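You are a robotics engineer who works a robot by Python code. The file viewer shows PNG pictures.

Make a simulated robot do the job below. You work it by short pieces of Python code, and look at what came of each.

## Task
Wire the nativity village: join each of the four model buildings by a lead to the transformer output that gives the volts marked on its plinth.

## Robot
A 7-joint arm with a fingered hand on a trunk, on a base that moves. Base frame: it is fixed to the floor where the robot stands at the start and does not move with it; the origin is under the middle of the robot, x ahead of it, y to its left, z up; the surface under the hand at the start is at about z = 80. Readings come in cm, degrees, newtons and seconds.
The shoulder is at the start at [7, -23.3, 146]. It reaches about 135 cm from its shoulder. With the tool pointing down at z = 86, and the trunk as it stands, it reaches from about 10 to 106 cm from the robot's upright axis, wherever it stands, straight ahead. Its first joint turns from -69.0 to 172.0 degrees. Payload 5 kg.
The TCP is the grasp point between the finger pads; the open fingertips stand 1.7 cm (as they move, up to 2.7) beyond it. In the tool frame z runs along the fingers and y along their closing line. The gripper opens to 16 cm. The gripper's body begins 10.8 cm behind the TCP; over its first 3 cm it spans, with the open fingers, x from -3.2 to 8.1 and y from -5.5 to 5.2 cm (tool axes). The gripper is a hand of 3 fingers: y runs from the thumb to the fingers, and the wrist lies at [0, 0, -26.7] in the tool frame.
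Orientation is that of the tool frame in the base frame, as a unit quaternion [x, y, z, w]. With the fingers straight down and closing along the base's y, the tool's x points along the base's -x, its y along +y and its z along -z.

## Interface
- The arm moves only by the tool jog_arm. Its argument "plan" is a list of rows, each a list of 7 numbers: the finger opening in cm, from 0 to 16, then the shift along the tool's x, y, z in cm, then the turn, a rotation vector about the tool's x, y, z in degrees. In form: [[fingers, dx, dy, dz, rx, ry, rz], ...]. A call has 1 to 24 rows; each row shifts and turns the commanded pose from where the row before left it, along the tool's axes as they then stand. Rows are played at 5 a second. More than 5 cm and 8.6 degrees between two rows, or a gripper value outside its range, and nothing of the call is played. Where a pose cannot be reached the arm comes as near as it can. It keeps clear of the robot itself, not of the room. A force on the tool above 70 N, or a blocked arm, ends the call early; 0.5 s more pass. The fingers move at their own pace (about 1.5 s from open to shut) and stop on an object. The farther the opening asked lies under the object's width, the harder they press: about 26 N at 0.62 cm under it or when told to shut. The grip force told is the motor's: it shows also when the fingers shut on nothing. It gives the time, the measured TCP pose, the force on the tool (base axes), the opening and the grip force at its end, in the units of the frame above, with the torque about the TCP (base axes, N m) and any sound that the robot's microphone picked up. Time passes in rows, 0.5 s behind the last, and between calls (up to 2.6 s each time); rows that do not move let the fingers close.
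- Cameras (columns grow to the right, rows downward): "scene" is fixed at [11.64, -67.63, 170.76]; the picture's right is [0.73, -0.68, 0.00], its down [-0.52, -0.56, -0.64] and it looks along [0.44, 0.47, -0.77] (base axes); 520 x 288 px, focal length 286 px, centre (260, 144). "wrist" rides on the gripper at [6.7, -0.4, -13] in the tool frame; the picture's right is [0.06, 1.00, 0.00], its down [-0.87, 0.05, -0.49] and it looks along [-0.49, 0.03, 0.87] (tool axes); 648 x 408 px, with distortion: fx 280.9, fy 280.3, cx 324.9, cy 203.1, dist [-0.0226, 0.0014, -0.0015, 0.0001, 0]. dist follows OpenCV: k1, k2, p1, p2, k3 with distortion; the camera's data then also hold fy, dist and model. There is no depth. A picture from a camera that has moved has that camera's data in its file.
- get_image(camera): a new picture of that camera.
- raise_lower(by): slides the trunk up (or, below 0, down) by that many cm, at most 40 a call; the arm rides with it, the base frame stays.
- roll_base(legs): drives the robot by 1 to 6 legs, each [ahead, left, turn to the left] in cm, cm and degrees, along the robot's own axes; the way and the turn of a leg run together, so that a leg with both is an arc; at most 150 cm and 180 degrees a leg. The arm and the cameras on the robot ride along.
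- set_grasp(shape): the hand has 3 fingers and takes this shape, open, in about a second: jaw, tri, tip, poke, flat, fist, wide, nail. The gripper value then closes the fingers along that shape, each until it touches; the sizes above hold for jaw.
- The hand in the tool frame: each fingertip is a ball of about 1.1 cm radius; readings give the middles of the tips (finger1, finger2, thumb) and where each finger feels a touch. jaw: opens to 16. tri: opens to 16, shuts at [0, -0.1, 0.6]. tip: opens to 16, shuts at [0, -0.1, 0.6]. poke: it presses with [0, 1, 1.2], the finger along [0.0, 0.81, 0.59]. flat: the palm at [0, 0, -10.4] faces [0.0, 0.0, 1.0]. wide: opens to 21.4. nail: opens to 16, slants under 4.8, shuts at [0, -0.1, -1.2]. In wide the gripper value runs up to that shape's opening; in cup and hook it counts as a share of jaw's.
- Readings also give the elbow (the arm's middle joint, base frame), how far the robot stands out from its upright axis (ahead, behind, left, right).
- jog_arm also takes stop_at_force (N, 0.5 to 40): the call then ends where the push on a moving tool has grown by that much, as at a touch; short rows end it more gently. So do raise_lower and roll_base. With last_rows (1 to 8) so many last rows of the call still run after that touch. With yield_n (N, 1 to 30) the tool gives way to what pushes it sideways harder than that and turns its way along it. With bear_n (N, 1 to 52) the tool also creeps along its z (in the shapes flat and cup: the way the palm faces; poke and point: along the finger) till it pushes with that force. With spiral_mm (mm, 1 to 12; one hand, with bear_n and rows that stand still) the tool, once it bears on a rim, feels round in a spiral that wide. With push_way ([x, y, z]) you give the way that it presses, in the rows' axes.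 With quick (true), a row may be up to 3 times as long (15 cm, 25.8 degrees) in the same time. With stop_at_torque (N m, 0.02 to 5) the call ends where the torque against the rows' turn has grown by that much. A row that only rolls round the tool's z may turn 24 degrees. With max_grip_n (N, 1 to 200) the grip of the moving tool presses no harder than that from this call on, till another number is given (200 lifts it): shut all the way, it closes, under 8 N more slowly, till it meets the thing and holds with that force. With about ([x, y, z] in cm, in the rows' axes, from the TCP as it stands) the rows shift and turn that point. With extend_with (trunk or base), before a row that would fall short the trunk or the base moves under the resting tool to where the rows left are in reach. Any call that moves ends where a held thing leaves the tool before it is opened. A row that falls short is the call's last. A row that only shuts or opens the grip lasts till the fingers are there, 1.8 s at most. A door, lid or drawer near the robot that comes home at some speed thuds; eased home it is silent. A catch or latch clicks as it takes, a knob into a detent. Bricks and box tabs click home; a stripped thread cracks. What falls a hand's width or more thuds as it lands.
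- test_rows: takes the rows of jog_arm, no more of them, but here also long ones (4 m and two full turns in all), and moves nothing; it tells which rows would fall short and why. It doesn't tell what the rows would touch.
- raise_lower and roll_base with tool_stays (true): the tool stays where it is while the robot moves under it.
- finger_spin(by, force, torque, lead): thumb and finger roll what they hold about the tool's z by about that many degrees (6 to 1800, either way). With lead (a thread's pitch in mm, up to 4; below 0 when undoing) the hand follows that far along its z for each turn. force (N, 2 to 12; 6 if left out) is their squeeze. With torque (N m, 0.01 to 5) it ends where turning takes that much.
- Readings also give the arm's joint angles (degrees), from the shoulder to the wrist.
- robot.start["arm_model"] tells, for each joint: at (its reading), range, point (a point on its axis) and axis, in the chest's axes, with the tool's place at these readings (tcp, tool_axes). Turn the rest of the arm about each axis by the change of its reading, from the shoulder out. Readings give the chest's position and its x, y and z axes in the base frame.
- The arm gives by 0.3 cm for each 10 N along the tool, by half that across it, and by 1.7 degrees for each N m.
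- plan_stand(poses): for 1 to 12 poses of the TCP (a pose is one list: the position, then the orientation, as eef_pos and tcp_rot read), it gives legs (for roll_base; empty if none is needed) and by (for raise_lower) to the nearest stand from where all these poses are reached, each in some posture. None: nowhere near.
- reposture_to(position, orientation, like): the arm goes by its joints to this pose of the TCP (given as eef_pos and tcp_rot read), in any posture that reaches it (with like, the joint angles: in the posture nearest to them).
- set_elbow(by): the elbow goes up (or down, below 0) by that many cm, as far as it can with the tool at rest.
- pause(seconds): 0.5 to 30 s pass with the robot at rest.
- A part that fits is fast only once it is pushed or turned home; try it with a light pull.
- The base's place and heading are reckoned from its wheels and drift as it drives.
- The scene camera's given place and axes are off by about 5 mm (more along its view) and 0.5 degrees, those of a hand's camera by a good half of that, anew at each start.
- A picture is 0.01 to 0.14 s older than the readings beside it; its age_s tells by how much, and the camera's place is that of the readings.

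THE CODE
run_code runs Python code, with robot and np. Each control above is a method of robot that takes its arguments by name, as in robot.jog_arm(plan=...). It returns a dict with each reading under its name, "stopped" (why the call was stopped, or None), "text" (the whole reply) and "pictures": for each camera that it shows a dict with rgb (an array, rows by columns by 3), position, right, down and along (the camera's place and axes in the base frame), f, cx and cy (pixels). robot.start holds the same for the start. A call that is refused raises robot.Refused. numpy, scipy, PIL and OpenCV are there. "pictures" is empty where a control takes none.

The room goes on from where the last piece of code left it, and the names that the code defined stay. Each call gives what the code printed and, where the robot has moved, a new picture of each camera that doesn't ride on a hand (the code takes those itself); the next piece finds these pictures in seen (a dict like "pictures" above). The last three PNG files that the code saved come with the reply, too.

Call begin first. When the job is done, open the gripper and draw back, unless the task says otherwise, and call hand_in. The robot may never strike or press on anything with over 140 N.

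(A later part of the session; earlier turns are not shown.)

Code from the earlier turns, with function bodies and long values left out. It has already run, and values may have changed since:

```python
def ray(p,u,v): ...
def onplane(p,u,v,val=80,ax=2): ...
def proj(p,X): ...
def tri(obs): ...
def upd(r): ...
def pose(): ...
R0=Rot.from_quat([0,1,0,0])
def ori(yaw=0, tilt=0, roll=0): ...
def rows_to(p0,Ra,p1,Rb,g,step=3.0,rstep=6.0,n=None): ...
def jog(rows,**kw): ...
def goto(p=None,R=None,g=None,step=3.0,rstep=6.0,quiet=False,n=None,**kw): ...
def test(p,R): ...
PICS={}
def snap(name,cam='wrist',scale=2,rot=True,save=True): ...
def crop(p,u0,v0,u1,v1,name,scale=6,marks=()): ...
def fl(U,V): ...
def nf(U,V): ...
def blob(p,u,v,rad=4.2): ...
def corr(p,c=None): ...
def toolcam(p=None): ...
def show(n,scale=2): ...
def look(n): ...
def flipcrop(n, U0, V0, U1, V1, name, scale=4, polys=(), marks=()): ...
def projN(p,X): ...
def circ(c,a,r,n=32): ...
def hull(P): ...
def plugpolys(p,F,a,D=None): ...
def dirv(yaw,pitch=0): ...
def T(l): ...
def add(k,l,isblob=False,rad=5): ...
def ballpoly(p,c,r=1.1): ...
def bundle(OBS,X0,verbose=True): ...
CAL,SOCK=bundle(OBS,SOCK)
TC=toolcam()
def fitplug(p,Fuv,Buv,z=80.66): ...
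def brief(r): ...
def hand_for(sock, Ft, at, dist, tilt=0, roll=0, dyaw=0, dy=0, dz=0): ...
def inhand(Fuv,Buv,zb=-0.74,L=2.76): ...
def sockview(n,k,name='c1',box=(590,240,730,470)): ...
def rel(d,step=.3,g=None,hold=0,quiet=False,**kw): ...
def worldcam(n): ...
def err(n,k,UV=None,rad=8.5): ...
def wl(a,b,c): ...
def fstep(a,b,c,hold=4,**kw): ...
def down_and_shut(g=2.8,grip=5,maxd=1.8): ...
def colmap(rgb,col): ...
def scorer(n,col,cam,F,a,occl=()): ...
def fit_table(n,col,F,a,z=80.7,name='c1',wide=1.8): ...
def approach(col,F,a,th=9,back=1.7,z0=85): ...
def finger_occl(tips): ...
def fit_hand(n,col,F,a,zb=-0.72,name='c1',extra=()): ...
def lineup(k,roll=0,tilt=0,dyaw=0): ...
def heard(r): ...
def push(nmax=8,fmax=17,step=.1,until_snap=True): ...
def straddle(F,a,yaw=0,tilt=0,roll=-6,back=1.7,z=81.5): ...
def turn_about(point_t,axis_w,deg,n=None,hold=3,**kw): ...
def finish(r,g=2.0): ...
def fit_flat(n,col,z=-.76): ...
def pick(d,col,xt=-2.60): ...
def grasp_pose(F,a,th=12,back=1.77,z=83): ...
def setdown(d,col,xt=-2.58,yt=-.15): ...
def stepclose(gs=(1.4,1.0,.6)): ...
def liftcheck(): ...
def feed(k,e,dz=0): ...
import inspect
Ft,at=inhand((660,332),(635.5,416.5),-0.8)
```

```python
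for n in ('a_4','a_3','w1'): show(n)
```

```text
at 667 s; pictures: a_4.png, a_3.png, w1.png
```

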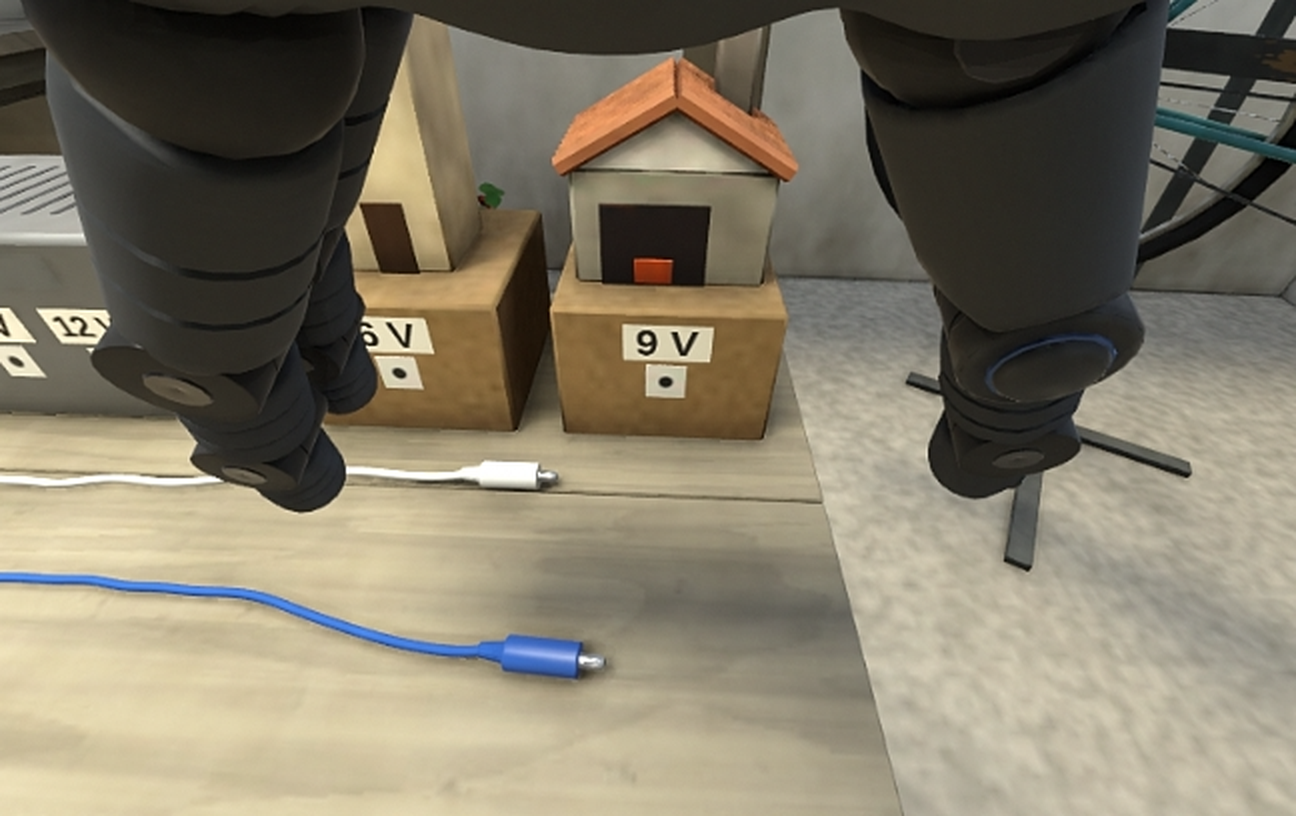

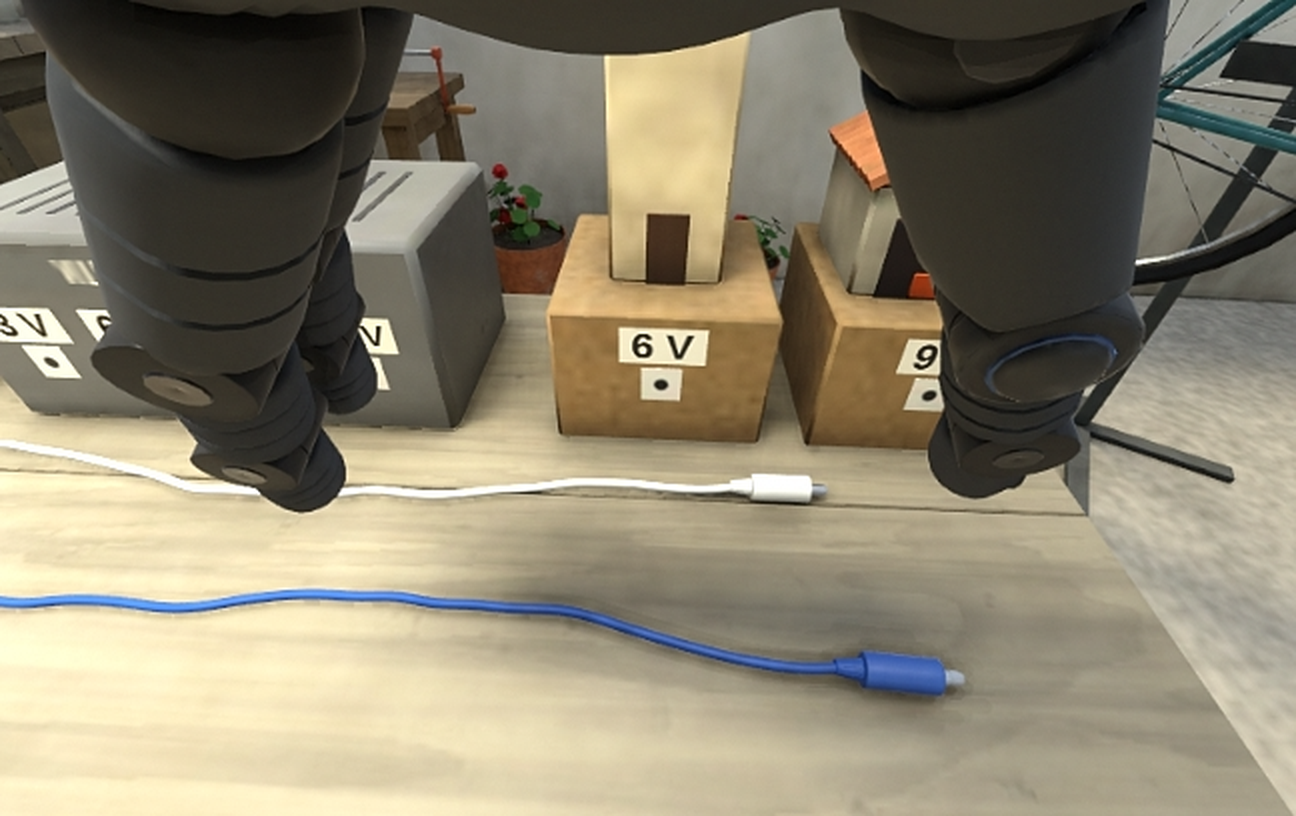

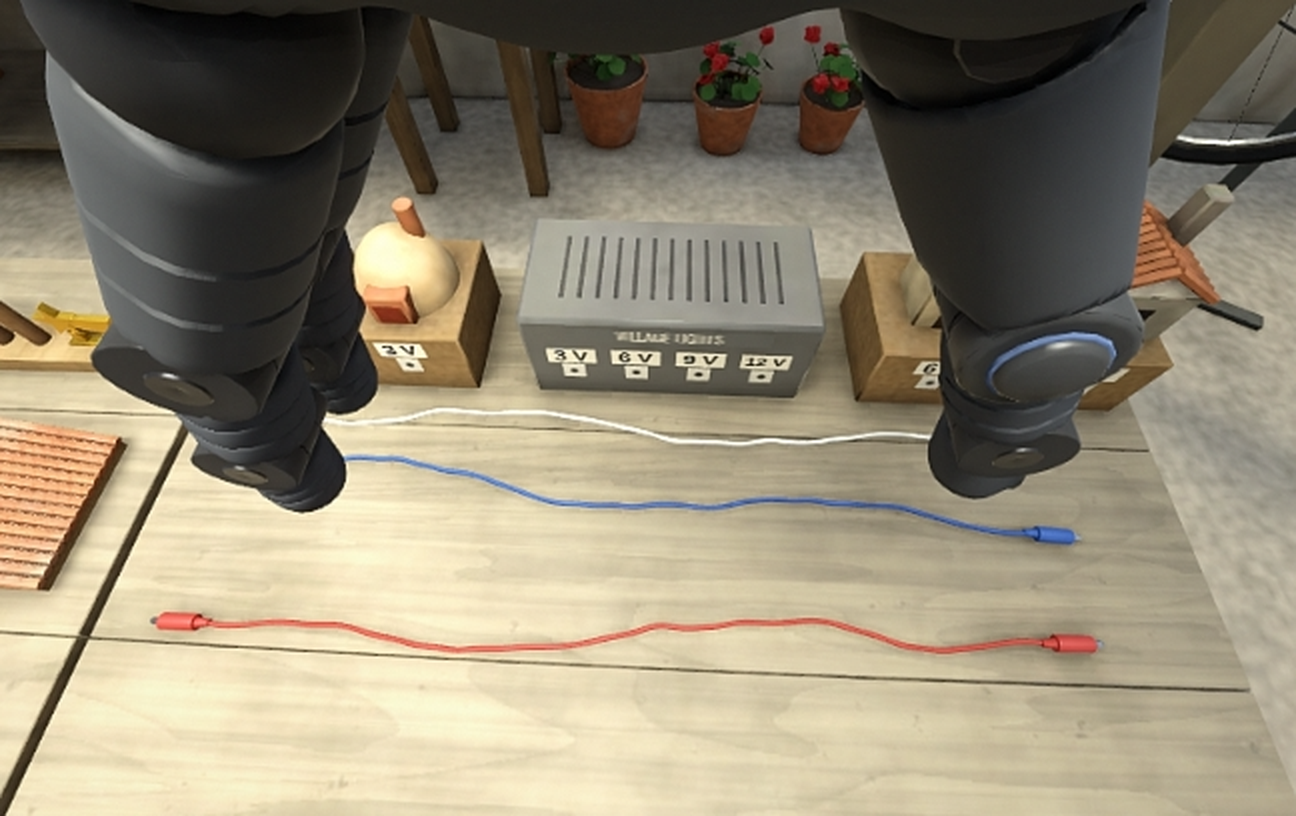

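```python
def tri2(obs):
    A=np.zeros((3,3));b=np.zeros(3);rs=[]
    for n,U,V in obs:
        o,d=ray(worldcam(n),*fl(U,V)); d=d/np.linalg.norm(d); M=np.eye(3)-np.outer(d,d); A+=M;b+=M@o; rs.append((o,d))
    X=np.linalg.solve(A,b); return X,[np.linalg.norm(np.cross(X-o,d)).round(2) for o,d in rs]
print('eave',tri2([('a_4',560,175),('a_3',873,191)]))
print('wall foot',tri2([('a_4',579,281),('a_3',852,293)]))
print('plinth corner',tri2([('a_4',551,304),('a_3',840,326)]))
print('tower foot',onplane(worldcam('a_3'),*fl(613,280),87.5))
```

```text
eave (array([ 83.63, -48.93,  93.03]), [np.float64(0.04), np.float64(0.04)])
wall foot (array([ 83.94, -49.4 ,  87.88]), [np.float64(0.02), np.float64(0.02)])
plinth corner (array([ 81.6 , -48.4 ,  87.63]), [np.float64(0.2), np.float64(0.2)])
tower foot [ 84.9  -37.51  87.5 ]
at 667 s; pictures: none, as the robot has not moved
```

```python
p1,R1=hand_for(SOCK['S'],Ft,at,4.5,tilt=0,roll=-5)
goto(p1+[0,0,.5],R1,g=0,step=1,rstep=4)
r=jog([[0]*7]*8,max_grip_n=17); brief(r)
look('c0'); _=sockview('c0','S',box=(590,220,730,470))
```

```text
t=670.4 pos=[ 73.28 -54.1   83.7 ] y/r/t=[11.2 -5.4 -0.3] F=[-0.7, 0.6, 0.3] T=[0.03, -0.01, -0.01] gap=0.58 gf=8.6 J=[  81   58 -109   89  -65  -10   20] stop=None
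   extra {'touch': [[0.98, 0.53, -0.91], [-1.27, 0.37, -0.95], [-0.26, -0.63, -0.97]]}
t=672.0 pos=[ 73.29 -54.08  83.69] y/r/t=[11.2 -5.4 -0.3] F=[0.1, 0.12, -0.08] T=[0.02, 0.01, -0.01] gap=0.4 gf=11.7 J=[  81   58 -109   89  -65  -10   20] stop=None
   extra {'touch': [[1.04, 0.47, -0.89], [-1.44, 0.39, -1.01], [-0.18, -0.56, -0.96]]}
at 672 s; pictures: scene, c0.png, c1.png
```

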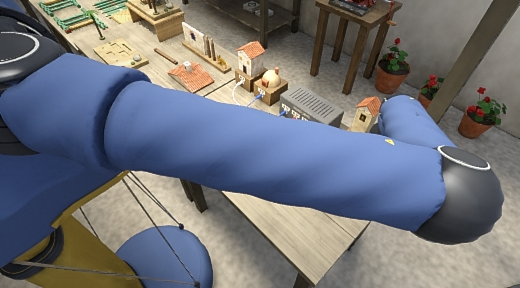

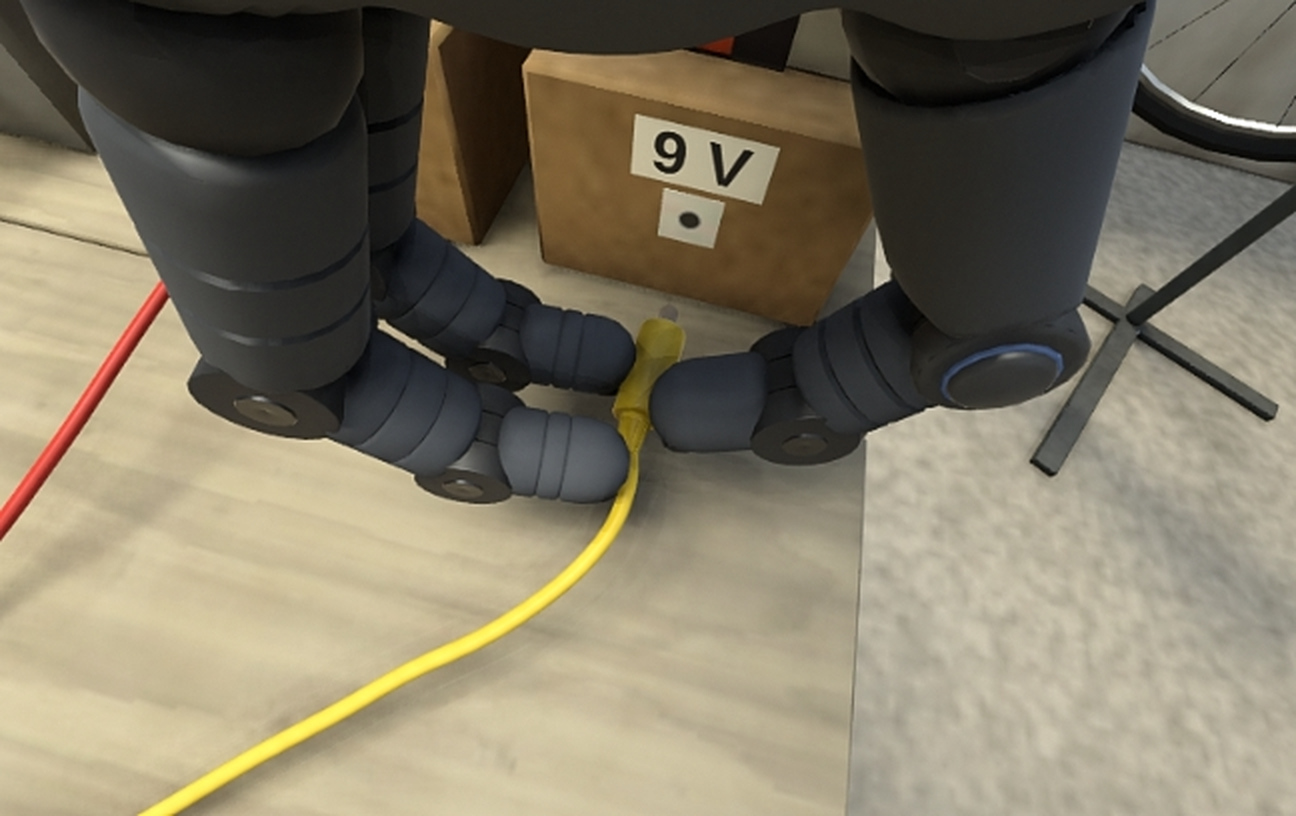

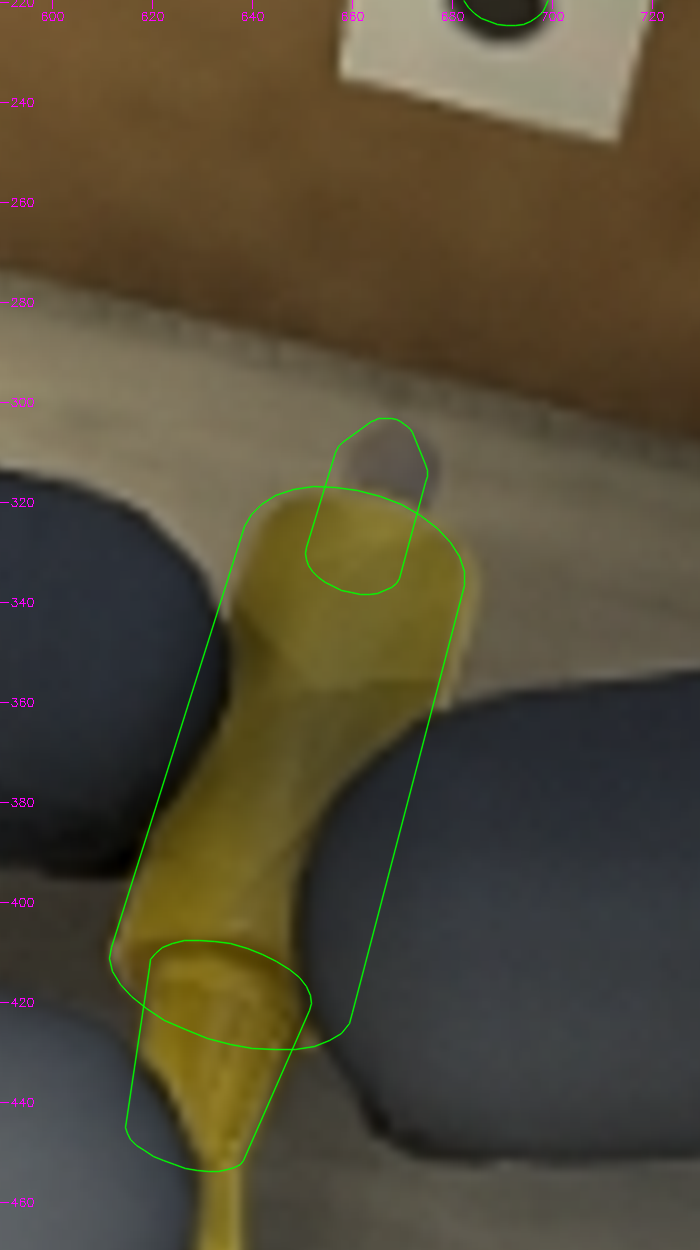

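```python
print(r['elbow'])
Ft,at=inhand((662,333),(636.5,416),-0.8)
e,ez=lineup('S',roll=-5,tilt=-1,dyaw=0)
```

```text
[39.34, -68.88, 139.45]
inhand F [-2.6  -0.47 -0.72] theta 11.1 nose down 1.7
t=674.4 pos=[ 76.49 -53.77  83.1 ] y/r/t=[12.3 -5.2 -0.3] F=[-0.2, -0.1, 0.2] T=[-0.04, 0.02, -0.01] gap=0.4 gf=12.0 J=[  80   55 -108   84  -65   -8   17] stop=None
   extra {'touch': [[0.96, 0.5, -0.89], [-1.4, 0.41, -0.98], [-0.24, -0.59, -1.01]]}
hole px 683.5 279.2 hole [ 81.21 -53.73  83.88] tip->hole (in,left,up) [ 1.13 -0.14  0.06] axis [1.0, 0.018, -0.018]
ez by pose 0.02
t=676.0 pos=[ 77.11 -53.88  83.15] y/r/t=[12.3 -5.2 -0.3] F=[-0.17, 0.16, -0.05] T=[-0.02, 0.01, 0.01] gap=0.4 gf=12.1 J=[  80   54 -108   83  -65   -8   17] stop=None
   extra {'touch': [[0.97, 0.49, -0.87], [-1.38, 0.39, -0.92], [-0.16, -0.61, -1.02]]}
hole px 673.6 292.8 hole [ 81.2  -53.68  83.95] tip->hole (in,left,up) [0.51 0.02 0.08] axis [1.0, 0.018, -0.018]
ez by pose -0.03
at 676 s; pictures: scene, c0.png, c1.png
```

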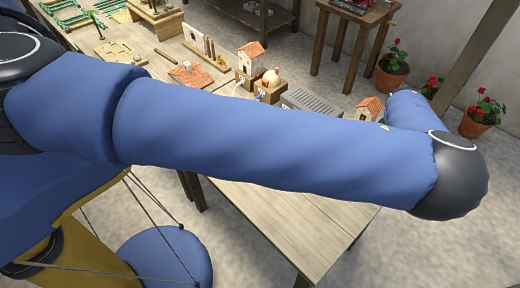

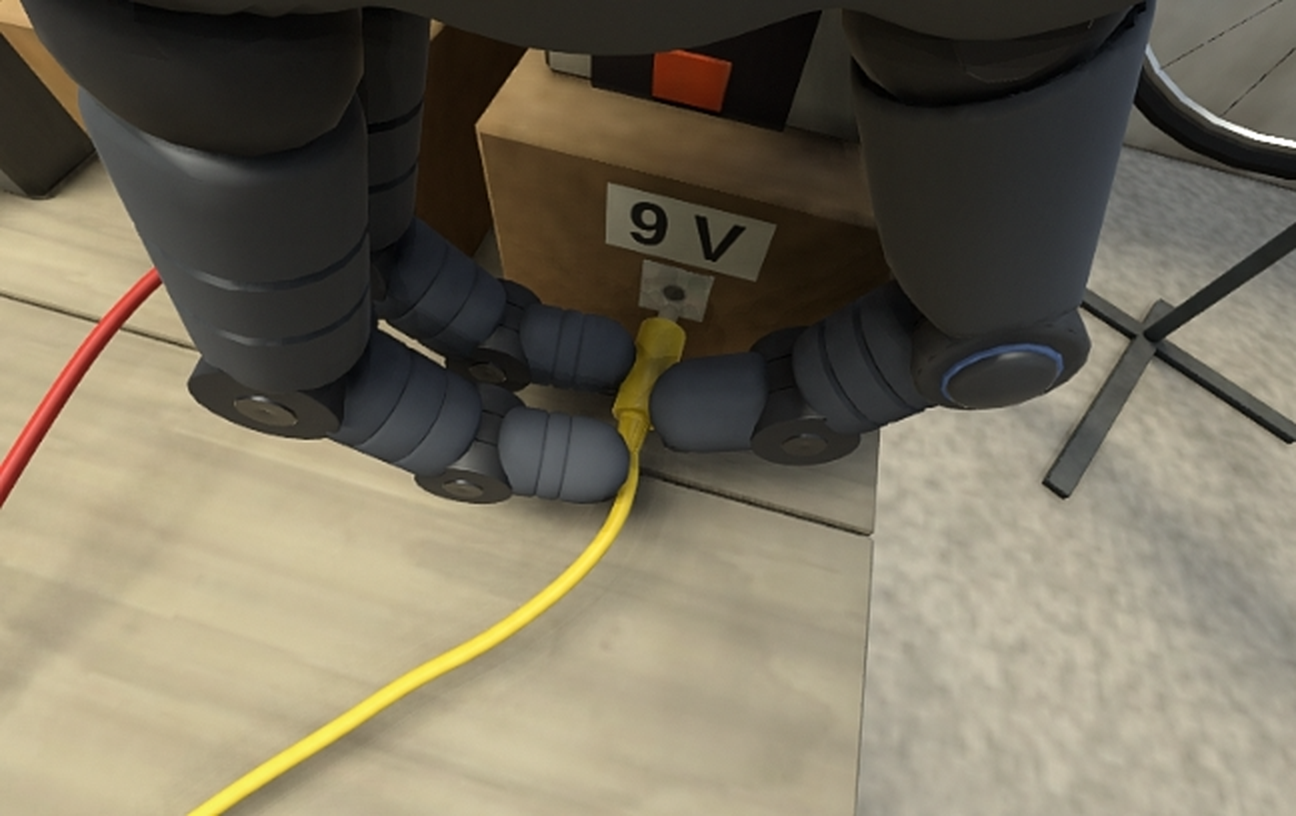

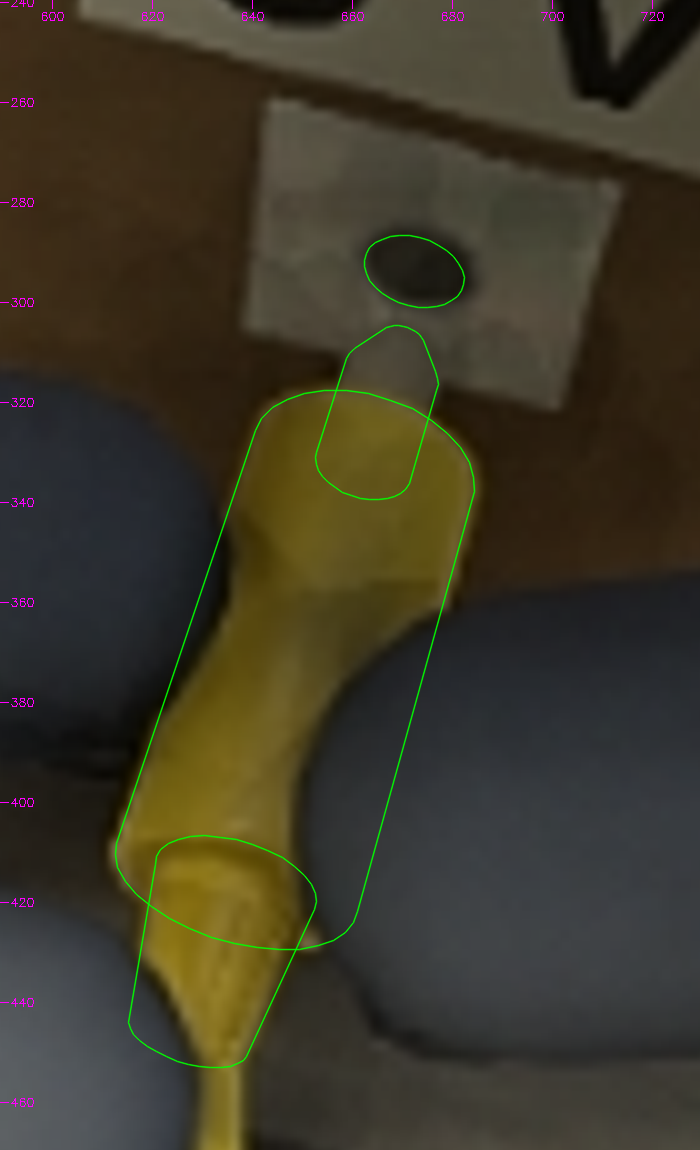

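```python
r,sn=feed('S',e,dz=(e[2]+ez)/2)
```

```text
t=677.1 pos=[ 77.44 -54.01  83.24] y/r/t=[12.3 -5.2 -0.3] F=[0.0, 0.1, -0.02] T=[-0.01, 0.0, 0.0] gap=0.4 gf=11.5 J=[  80   54 -108   82  -65   -7   16] stop=None
   extra {'touch': [[0.95, 0.48, -0.94], [-1.35, 0.46, -0.99], [-0.21, -0.63, -1.01]]}
step (0.1, 0.0, 0.0) pos=[ 77.6  -53.91  83.23] F=[-0.56, 0.18, -0.09] T=[0.04, 0.01, -0.01] gap=0.4 gf=11.5  
step (0.1, 0.0, 0.0) pos=[ 77.63 -53.94  83.24] F=[-0.29, -0.1, -0.02] T=[0.02, 0.0, -0.03] gap=0.4 gf=11.6  
step (0.1, 0.0, 0.0) pos=[ 77.7  -53.94  83.17] F=[-1.58, 0.41, 0.0] T=[0.01, -0.02, 0.04] gap=0.35 gf=11.5  
step (0.1, 0.0, 0.0) pos=[ 77.75 -53.9   83.18] F=[-2.12, -0.01, 0.26] T=[0.01, -0.05, 0.0] gap=0.27 gf=16.9  
step (0.1, 0.0, 0.0) pos=[ 77.89 -54.05  83.15] F=[-4.0, 0.11, 1.14] T=[0.03, -0.07, 0.05] gap=0.2 gf=17.2  
step (0.1, 0.0, 0.046) pos=[ 77.94 -54.07  83.17] F=[-5.14, 0.39, 0.8] T=[0.02, -0.07, 0.01] gap=0.2 gf=17.1  
step (0.1, 0.0, 0.0) pos=[ 77.97 -53.95  83.25] F=[-4.82, 0.65, -0.08] T=[0.01, -0.05, 0.03] gap=0.17 gf=17.3  
step (0.1, 0.025, 0.0) pos=[ 78.06 -54.03  83.26] F=[-7.14, 0.36, 0.45] T=[0.01, -0.07, 0.01] gap=0.17 gf=17.2  
step (0.1, 0.0, 0.0) pos=[ 78.09 -54.02  83.24] F=[-8.09, -0.13, 0.37] T=[-0.03, -0.12, 0.02] gap=0.17 gf=16.7  
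step (0.1, 0.0, 0.0) pos=[ 78.07 -54.11  83.26] F=[-9.15, 0.19, 0.19] T=[0.0, -0.07, 0.03] gap=0.17 gf=17.3  
step (0.1, 0.0, 0.0) pos=[ 78.23 -54.1   83.12] F=[-11.42, 0.52, 0.91] T=[-0.01, -0.14, 0.05] gap=0.17 gf=17.2  
step (0.1, 0.024, 0.036) pos=[ 78.5  -53.88  83.23] F=[-9.2, -0.59, 0.4] T=[-0.03, -0.06, 0.0] gap=0.18 gf=17.1  
step (0.1, 0.0, 0.0) pos=[ 78.51 -53.91  83.22] F=[-9.3, -0.17, 0.77] T=[0.03, -0.1, -0.02] gap=0.18 gf=17.1  ['heard: snap']
True
at 692 s; pictures: scene, c0.png, c1.png
```

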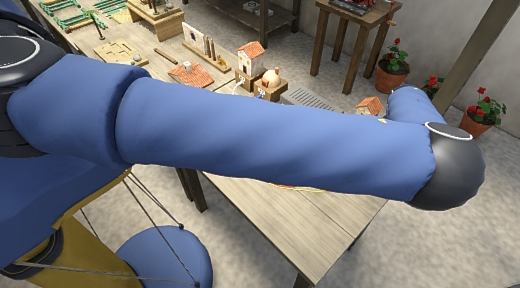

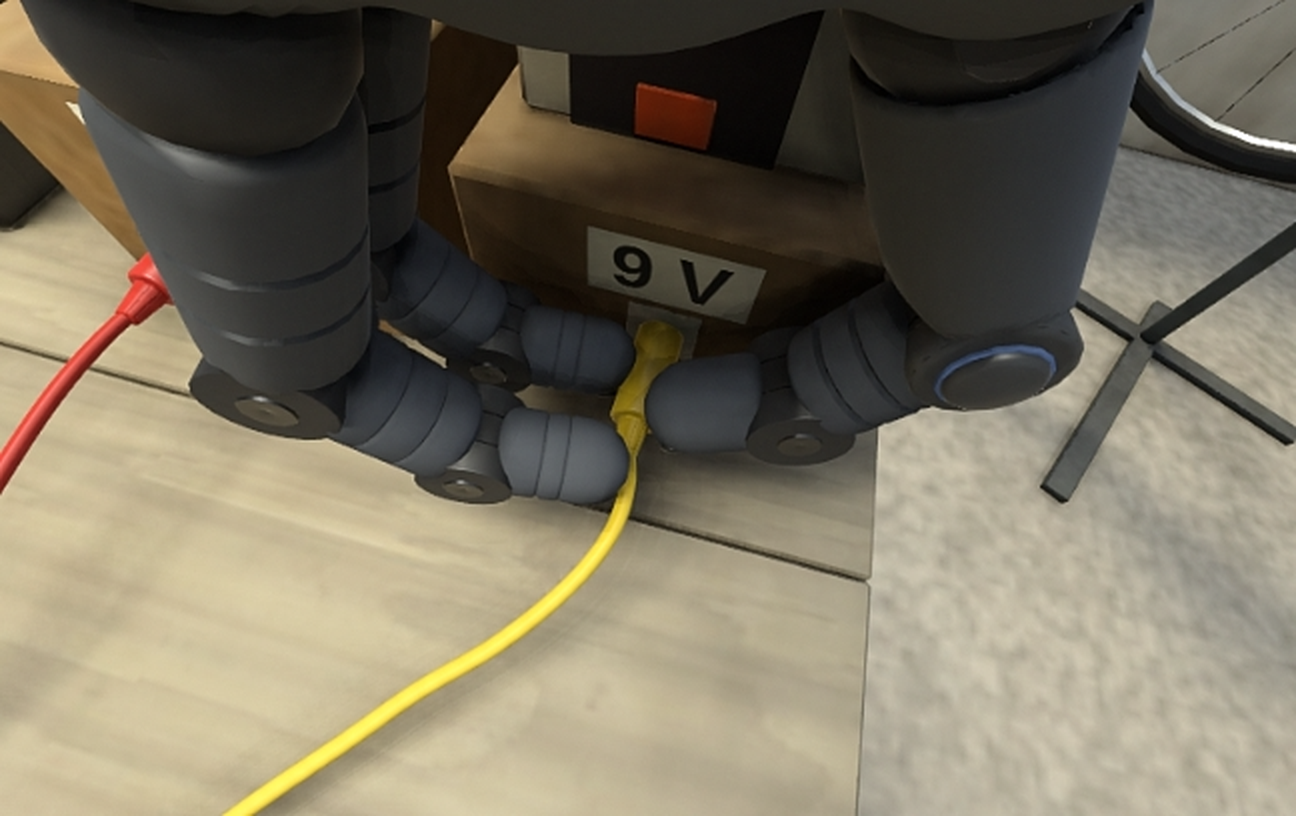

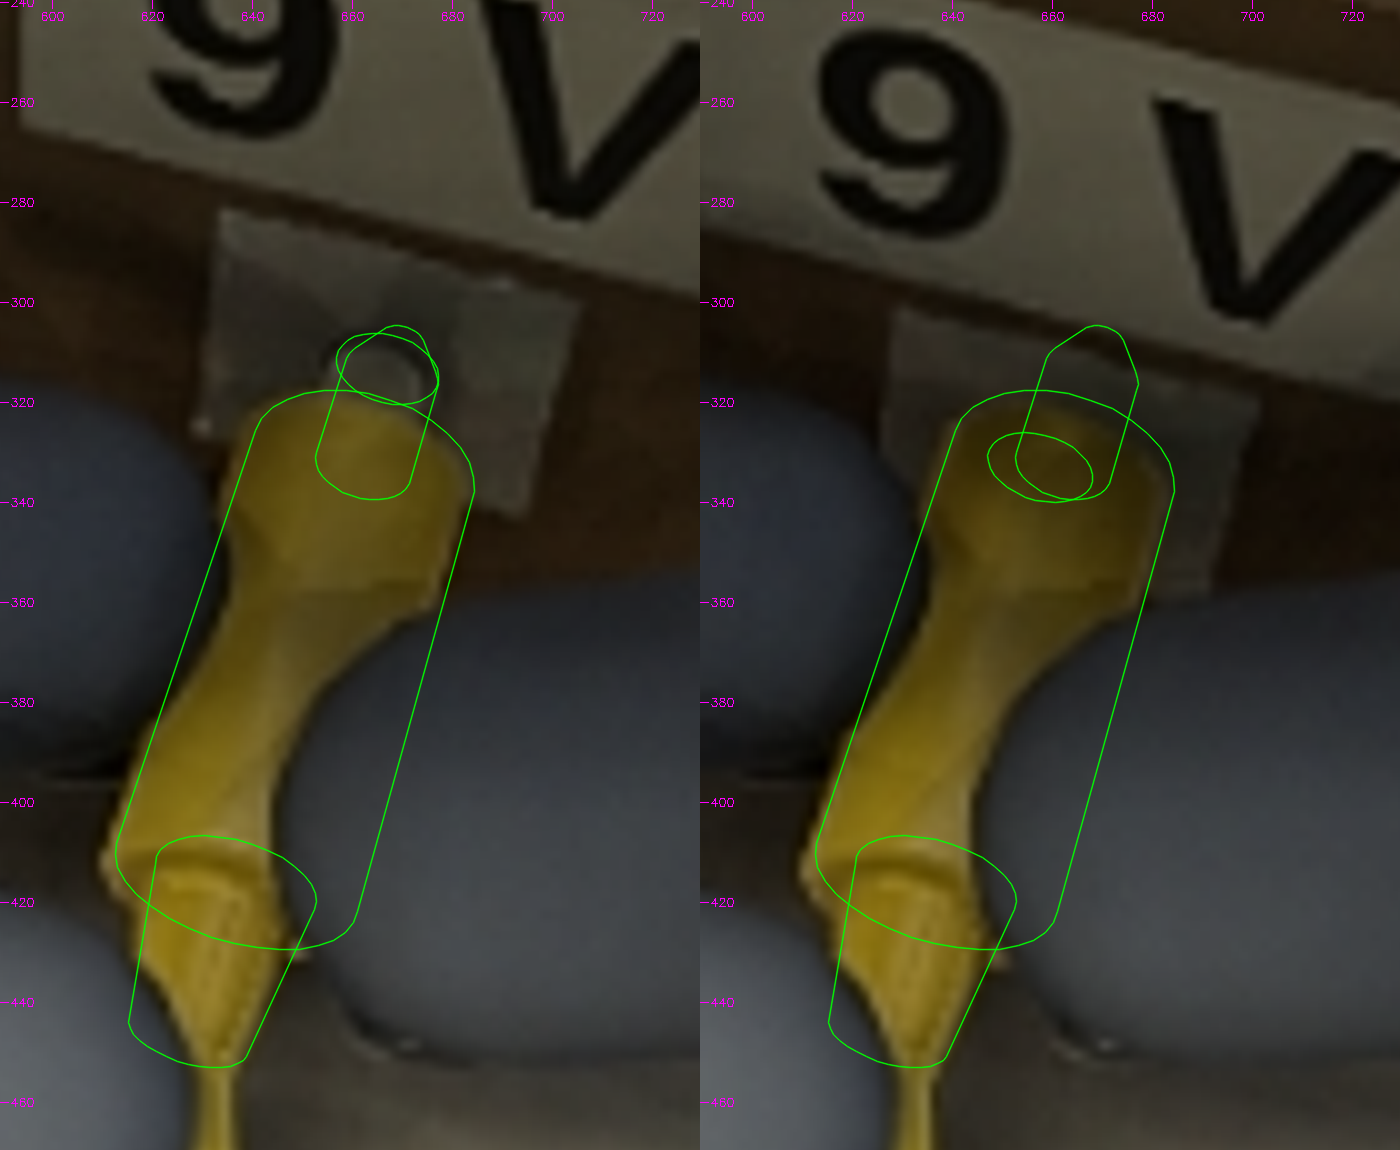

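```python
finish(r,g=1.6)
goto([68,-53,93],ori(3,0,0),g=2.8)
look('c1')
goto([55,-30,100],ori(30,0,0))
goto([48,-8,100],ori(70,0,0))
r=jog([[2.8,0,0,0,0,0,0]]*2)
look('c0')
```

```text
step (0.1, 0, 0) pos=[ 78.51 -53.91  83.22] F=[-8.98, -0.7, 0.7] T=[0.0, -0.08, 0.0] gap=0.18 gf=17.5  
step (0.1, 0, 0) pos=[ 78.55 -53.92  83.2 ] F=[-12.56, -0.32, 1.8] T=[-0.03, -0.13, -0.04] gap=0.16 gf=16.5  
step (0.1, 0, 0) pos=[ 78.52 -53.94  83.27] F=[-15.92, -0.05, 1.24] T=[0.03, -0.09, -0.03] gap=0.16 gf=16.7  
step (-0.48, 0, 0) pos=[ 78.48 -53.9   83.28] F=[-4.75, -1.03, 0.62] T=[0.01, -0.04, -0.03] gap=0.16 gf=17.2  
step (-0.08, 0, 0) pos=[ 78.63 -53.9   83.21] F=[-0.92, -0.95, 0.93] T=[-0.01, 0.04, -0.02] gap=0.18 gf=12.3  
step (-0.08, 0, 0) pos=[ 78.61 -53.93  83.23] F=[2.69, -0.07, -0.16] T=[-0.02, 0.01, -0.02] gap=0.1 gf=17.2  
step (0.09, 0, 0) pos=[ 78.61 -53.92  83.24] F=[2.36, -1.38, -0.18] T=[0.01, 0.03, 0.02] gap=0.09 gf=17.1  
t=702.0 pos=[ 78.47 -53.98  83.23] y/r/t=[11.7 -5.1 -0.4] F=[0.67, -0.32, 0.25] T=[0.0, 0.03, -0.01] gap=1.58 gf=0.2 J=[  82   53 -109   81  -65   -6   17] stop=None
t=705.0 pos=[ 75.88 -54.05  87.16] y/r/t=[11.8 -5.  -0.4] F=[-0.6, 0.1, 0.7] T=[-0.03, -0.06, 0.03] gap=1.58 gf=0.2 J=[  84   57 -108   87  -68   -7   19] stop=None
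t=706.2 pos=[ 67.88 -52.76  93.08] y/r/t=[3.2 0.1 0.2] F=[-0.1, 0.3, 0.7] T=[0.04, -0.01, 0.03] gap=2.58 gf=0.0 J=[  87   66 -106  101  -71   -5   31] stop=None
t=708.7 pos=[ 55.12 -30.04  99.96] y/r/t=[29.8 -0.1 -0.1] F=[0.2, -0.1, 0.3] T=[0.02, 0.0, 0.0] gap=2.58 gf=0.0 J=[  91   56 -109  128  -75  -12   41] stop=None
t=711.3 pos=[48.06 -7.93 99.76] y/r/t=[70.   0.3 -0.1] F=[0.6, -0.3, -1.0] T=[0.02, 0.0, 0.0] gap=2.58 gf=0.1 J=[  86   30 -106  134  -79  -14   33] stop=None
at 712 s; pictures: scene, c1.png, c0.png
```

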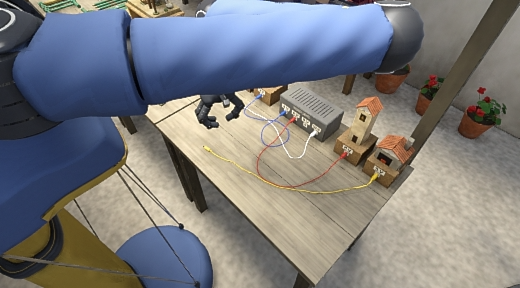

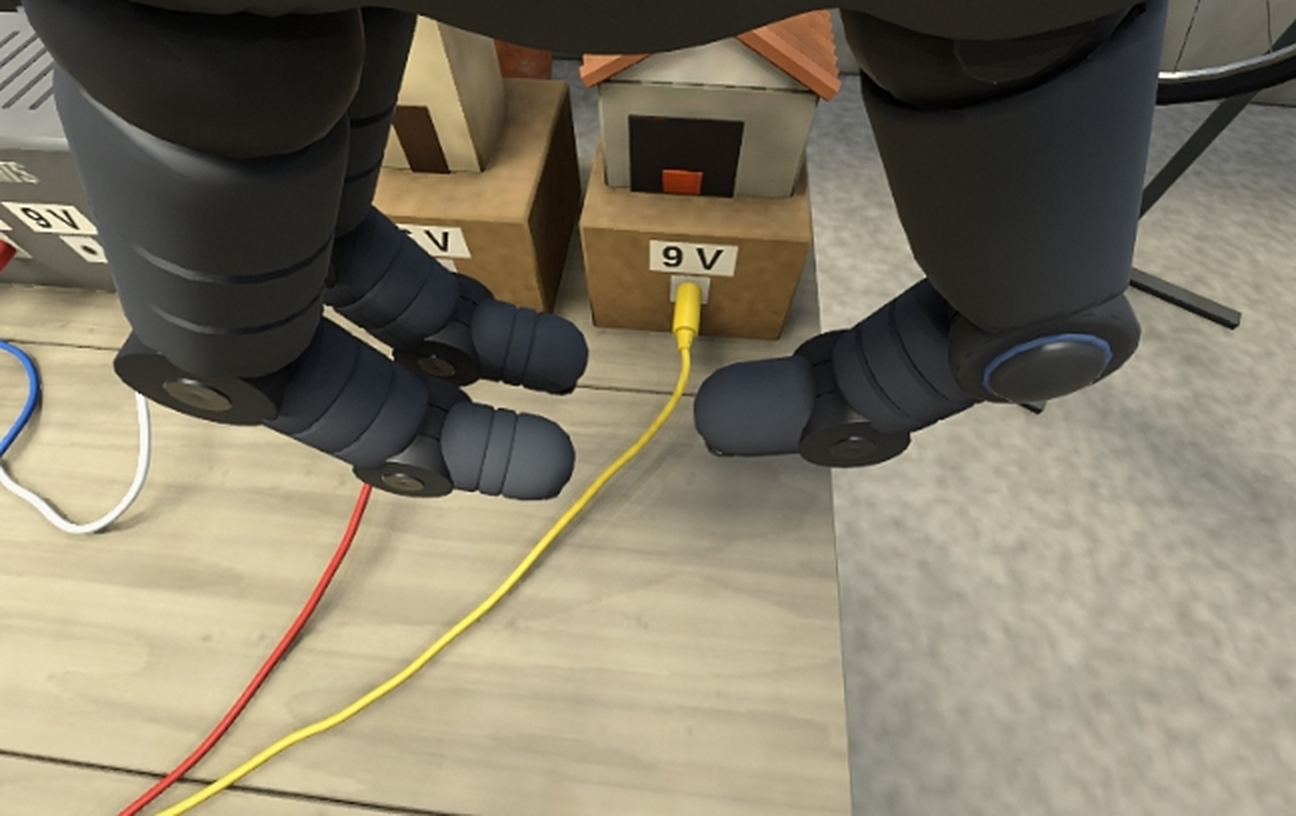

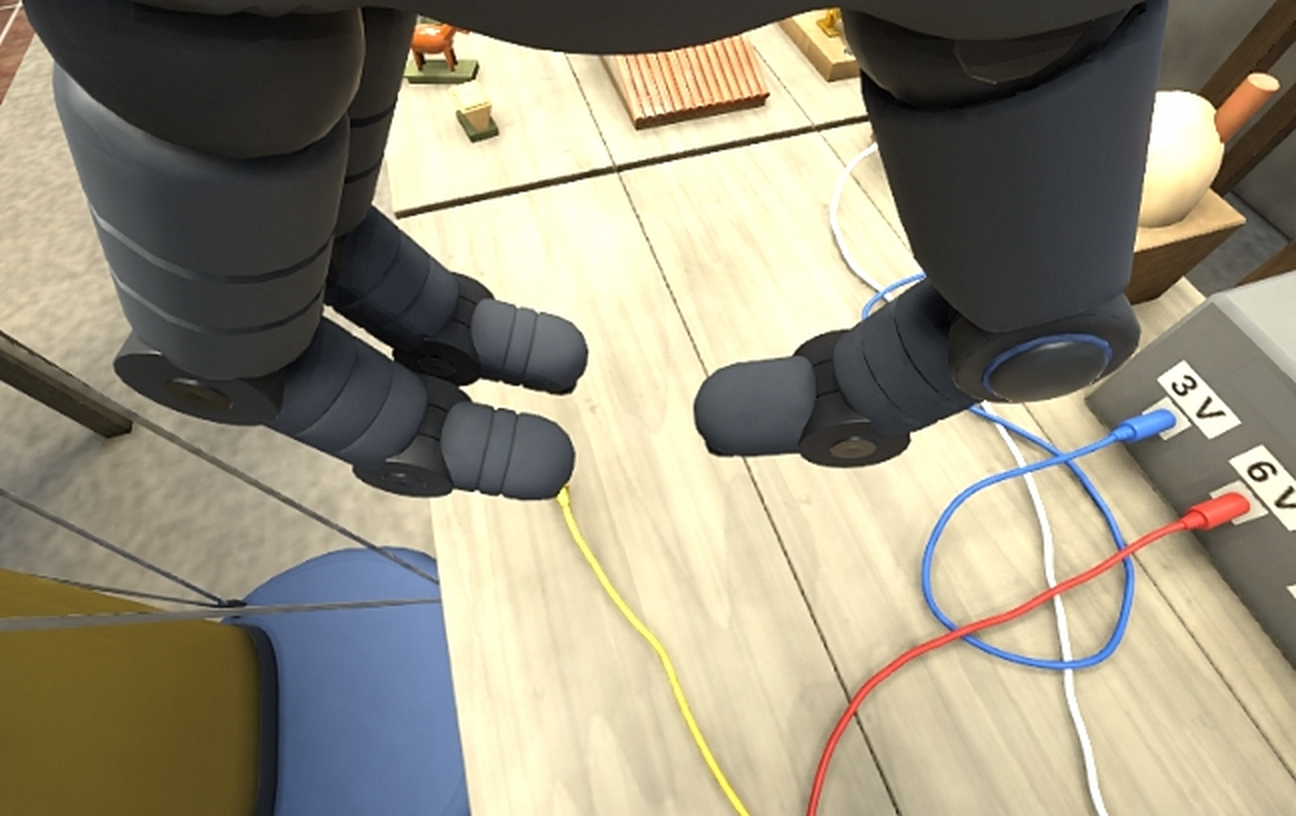

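```python
B=onplane(worldcam('c0'),*fl(565,505),80.6); print(B)
goto([B[0]+.2,B[1]+.5,88.5],ori(103,0,0))
r=jog([[2.8,0,0,0,0,0,0]]*2)
look('c0')
F,a=fit_table('c0','yellow',B+dirv(95)*4,dirv(95))
```

```text
[44.59 -1.96 80.6 ]
t=714.1 pos=[45.1  -1.74 88.47] y/r/t=[103.2  -0.1  -0.2] F=[-0.2, 0.2, 0.4] T=[0.0, 0.0, -0.02] gap=2.58 gf=0.1 J=[  83   18 -118  126  -69  -23    2] stop=None
table fit [44.2   1.54 80.7 ] yaw 99.5 score 320
at 715 s; pictures: scene, c0.png, c1.png
```

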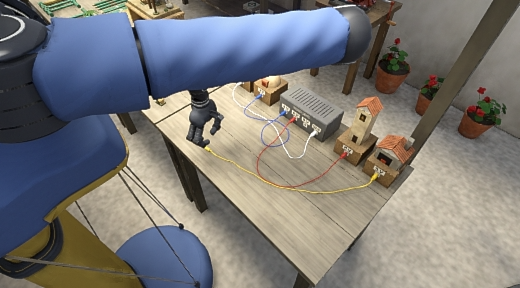

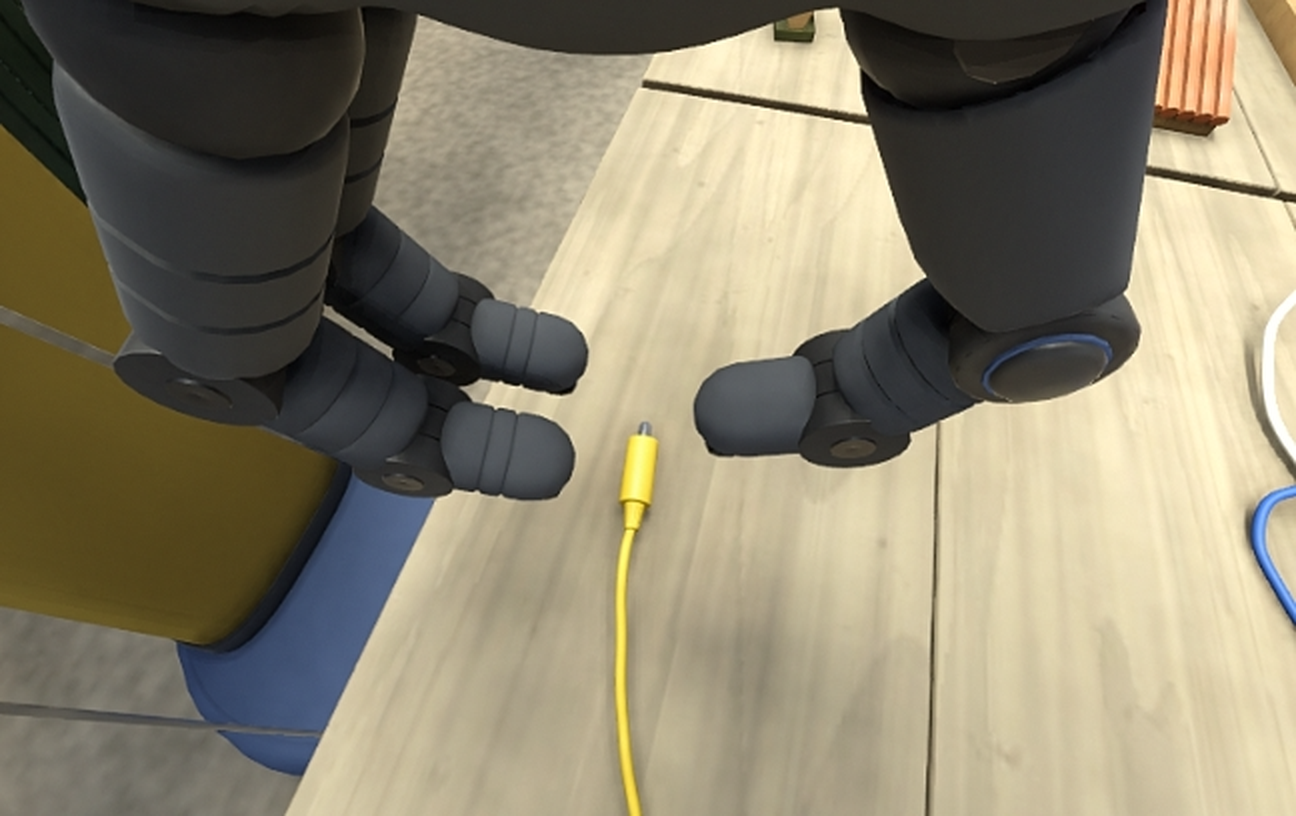

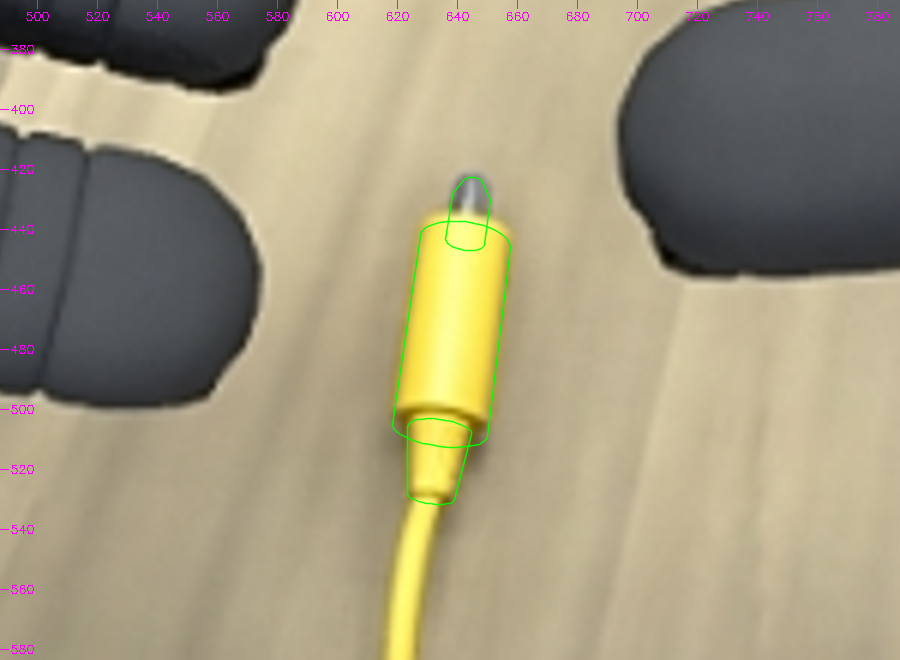

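```python
F,a,d=approach('yellow',F,a,th=10,back=1.85)
setdown(d,'yellow',xt=-2.48)
Ff,af=fit_flat('c0','yellow')
_=flipcrop('c0',590,280,720,500,'c2',4,polys=plugpolys(TC,Ff,af))
```

```text
table fit [44.14  1.54 80.7 ] yaw 99.4 score 612
table fit [44.17  1.48 80.7 ] yaw 99.4 score 952
left to go [-0.04 -0.11]
t=717.4 pos=[44.76 -0.94 81.97] y/r/t=[109.7   0.1   0.3] F=[-0.09, -0.38, -0.18] T=[0.0, 0.0, -0.02] gap=2.58 gf=0.1 J=[  78   18 -120  121  -66  -27  -10] stop=None
t=720.5 pos=[44.68 -1.02 79.85] y/r/t=[109.8   0.3   0.4] F=[-0.1, -0.2, 0.1] T=[-0.03, 0.0, 0.0] gap=2.79 gf=0.0 J=[  76   18 -121  119  -64  -28  -12] stop=stopped in row 9: the force on the tool changed by as much as was asked; the commanded pose now lies on the row's line, as far along as the tool got
flat fit F [-2.62 -0.37 -0.76] theta 10.4 score 1317
t=722.9 pos=[44.54 -0.85 79.81] y/r/t=[109.7   0.2   0.3] F=[0.6, 0.1, 1.1] T=[0.0, 0.02, -0.01] gap=2.83 gf=0.1 J=[  76   18 -121  119  -64  -28  -12] stop=stopped in row 6: the force on the tool changed by as much as was asked; the commanded pose now lies on the row's line, as far along as the tool got
flat fit F [-2.49 -0.44 -0.76] theta 10.4 score 1329
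flat fit F [-2.49 -0.44 -0.76] theta 10.4 score 1329
at 723 s; pictures: scene, c0.png, c1.png, c2.png
```

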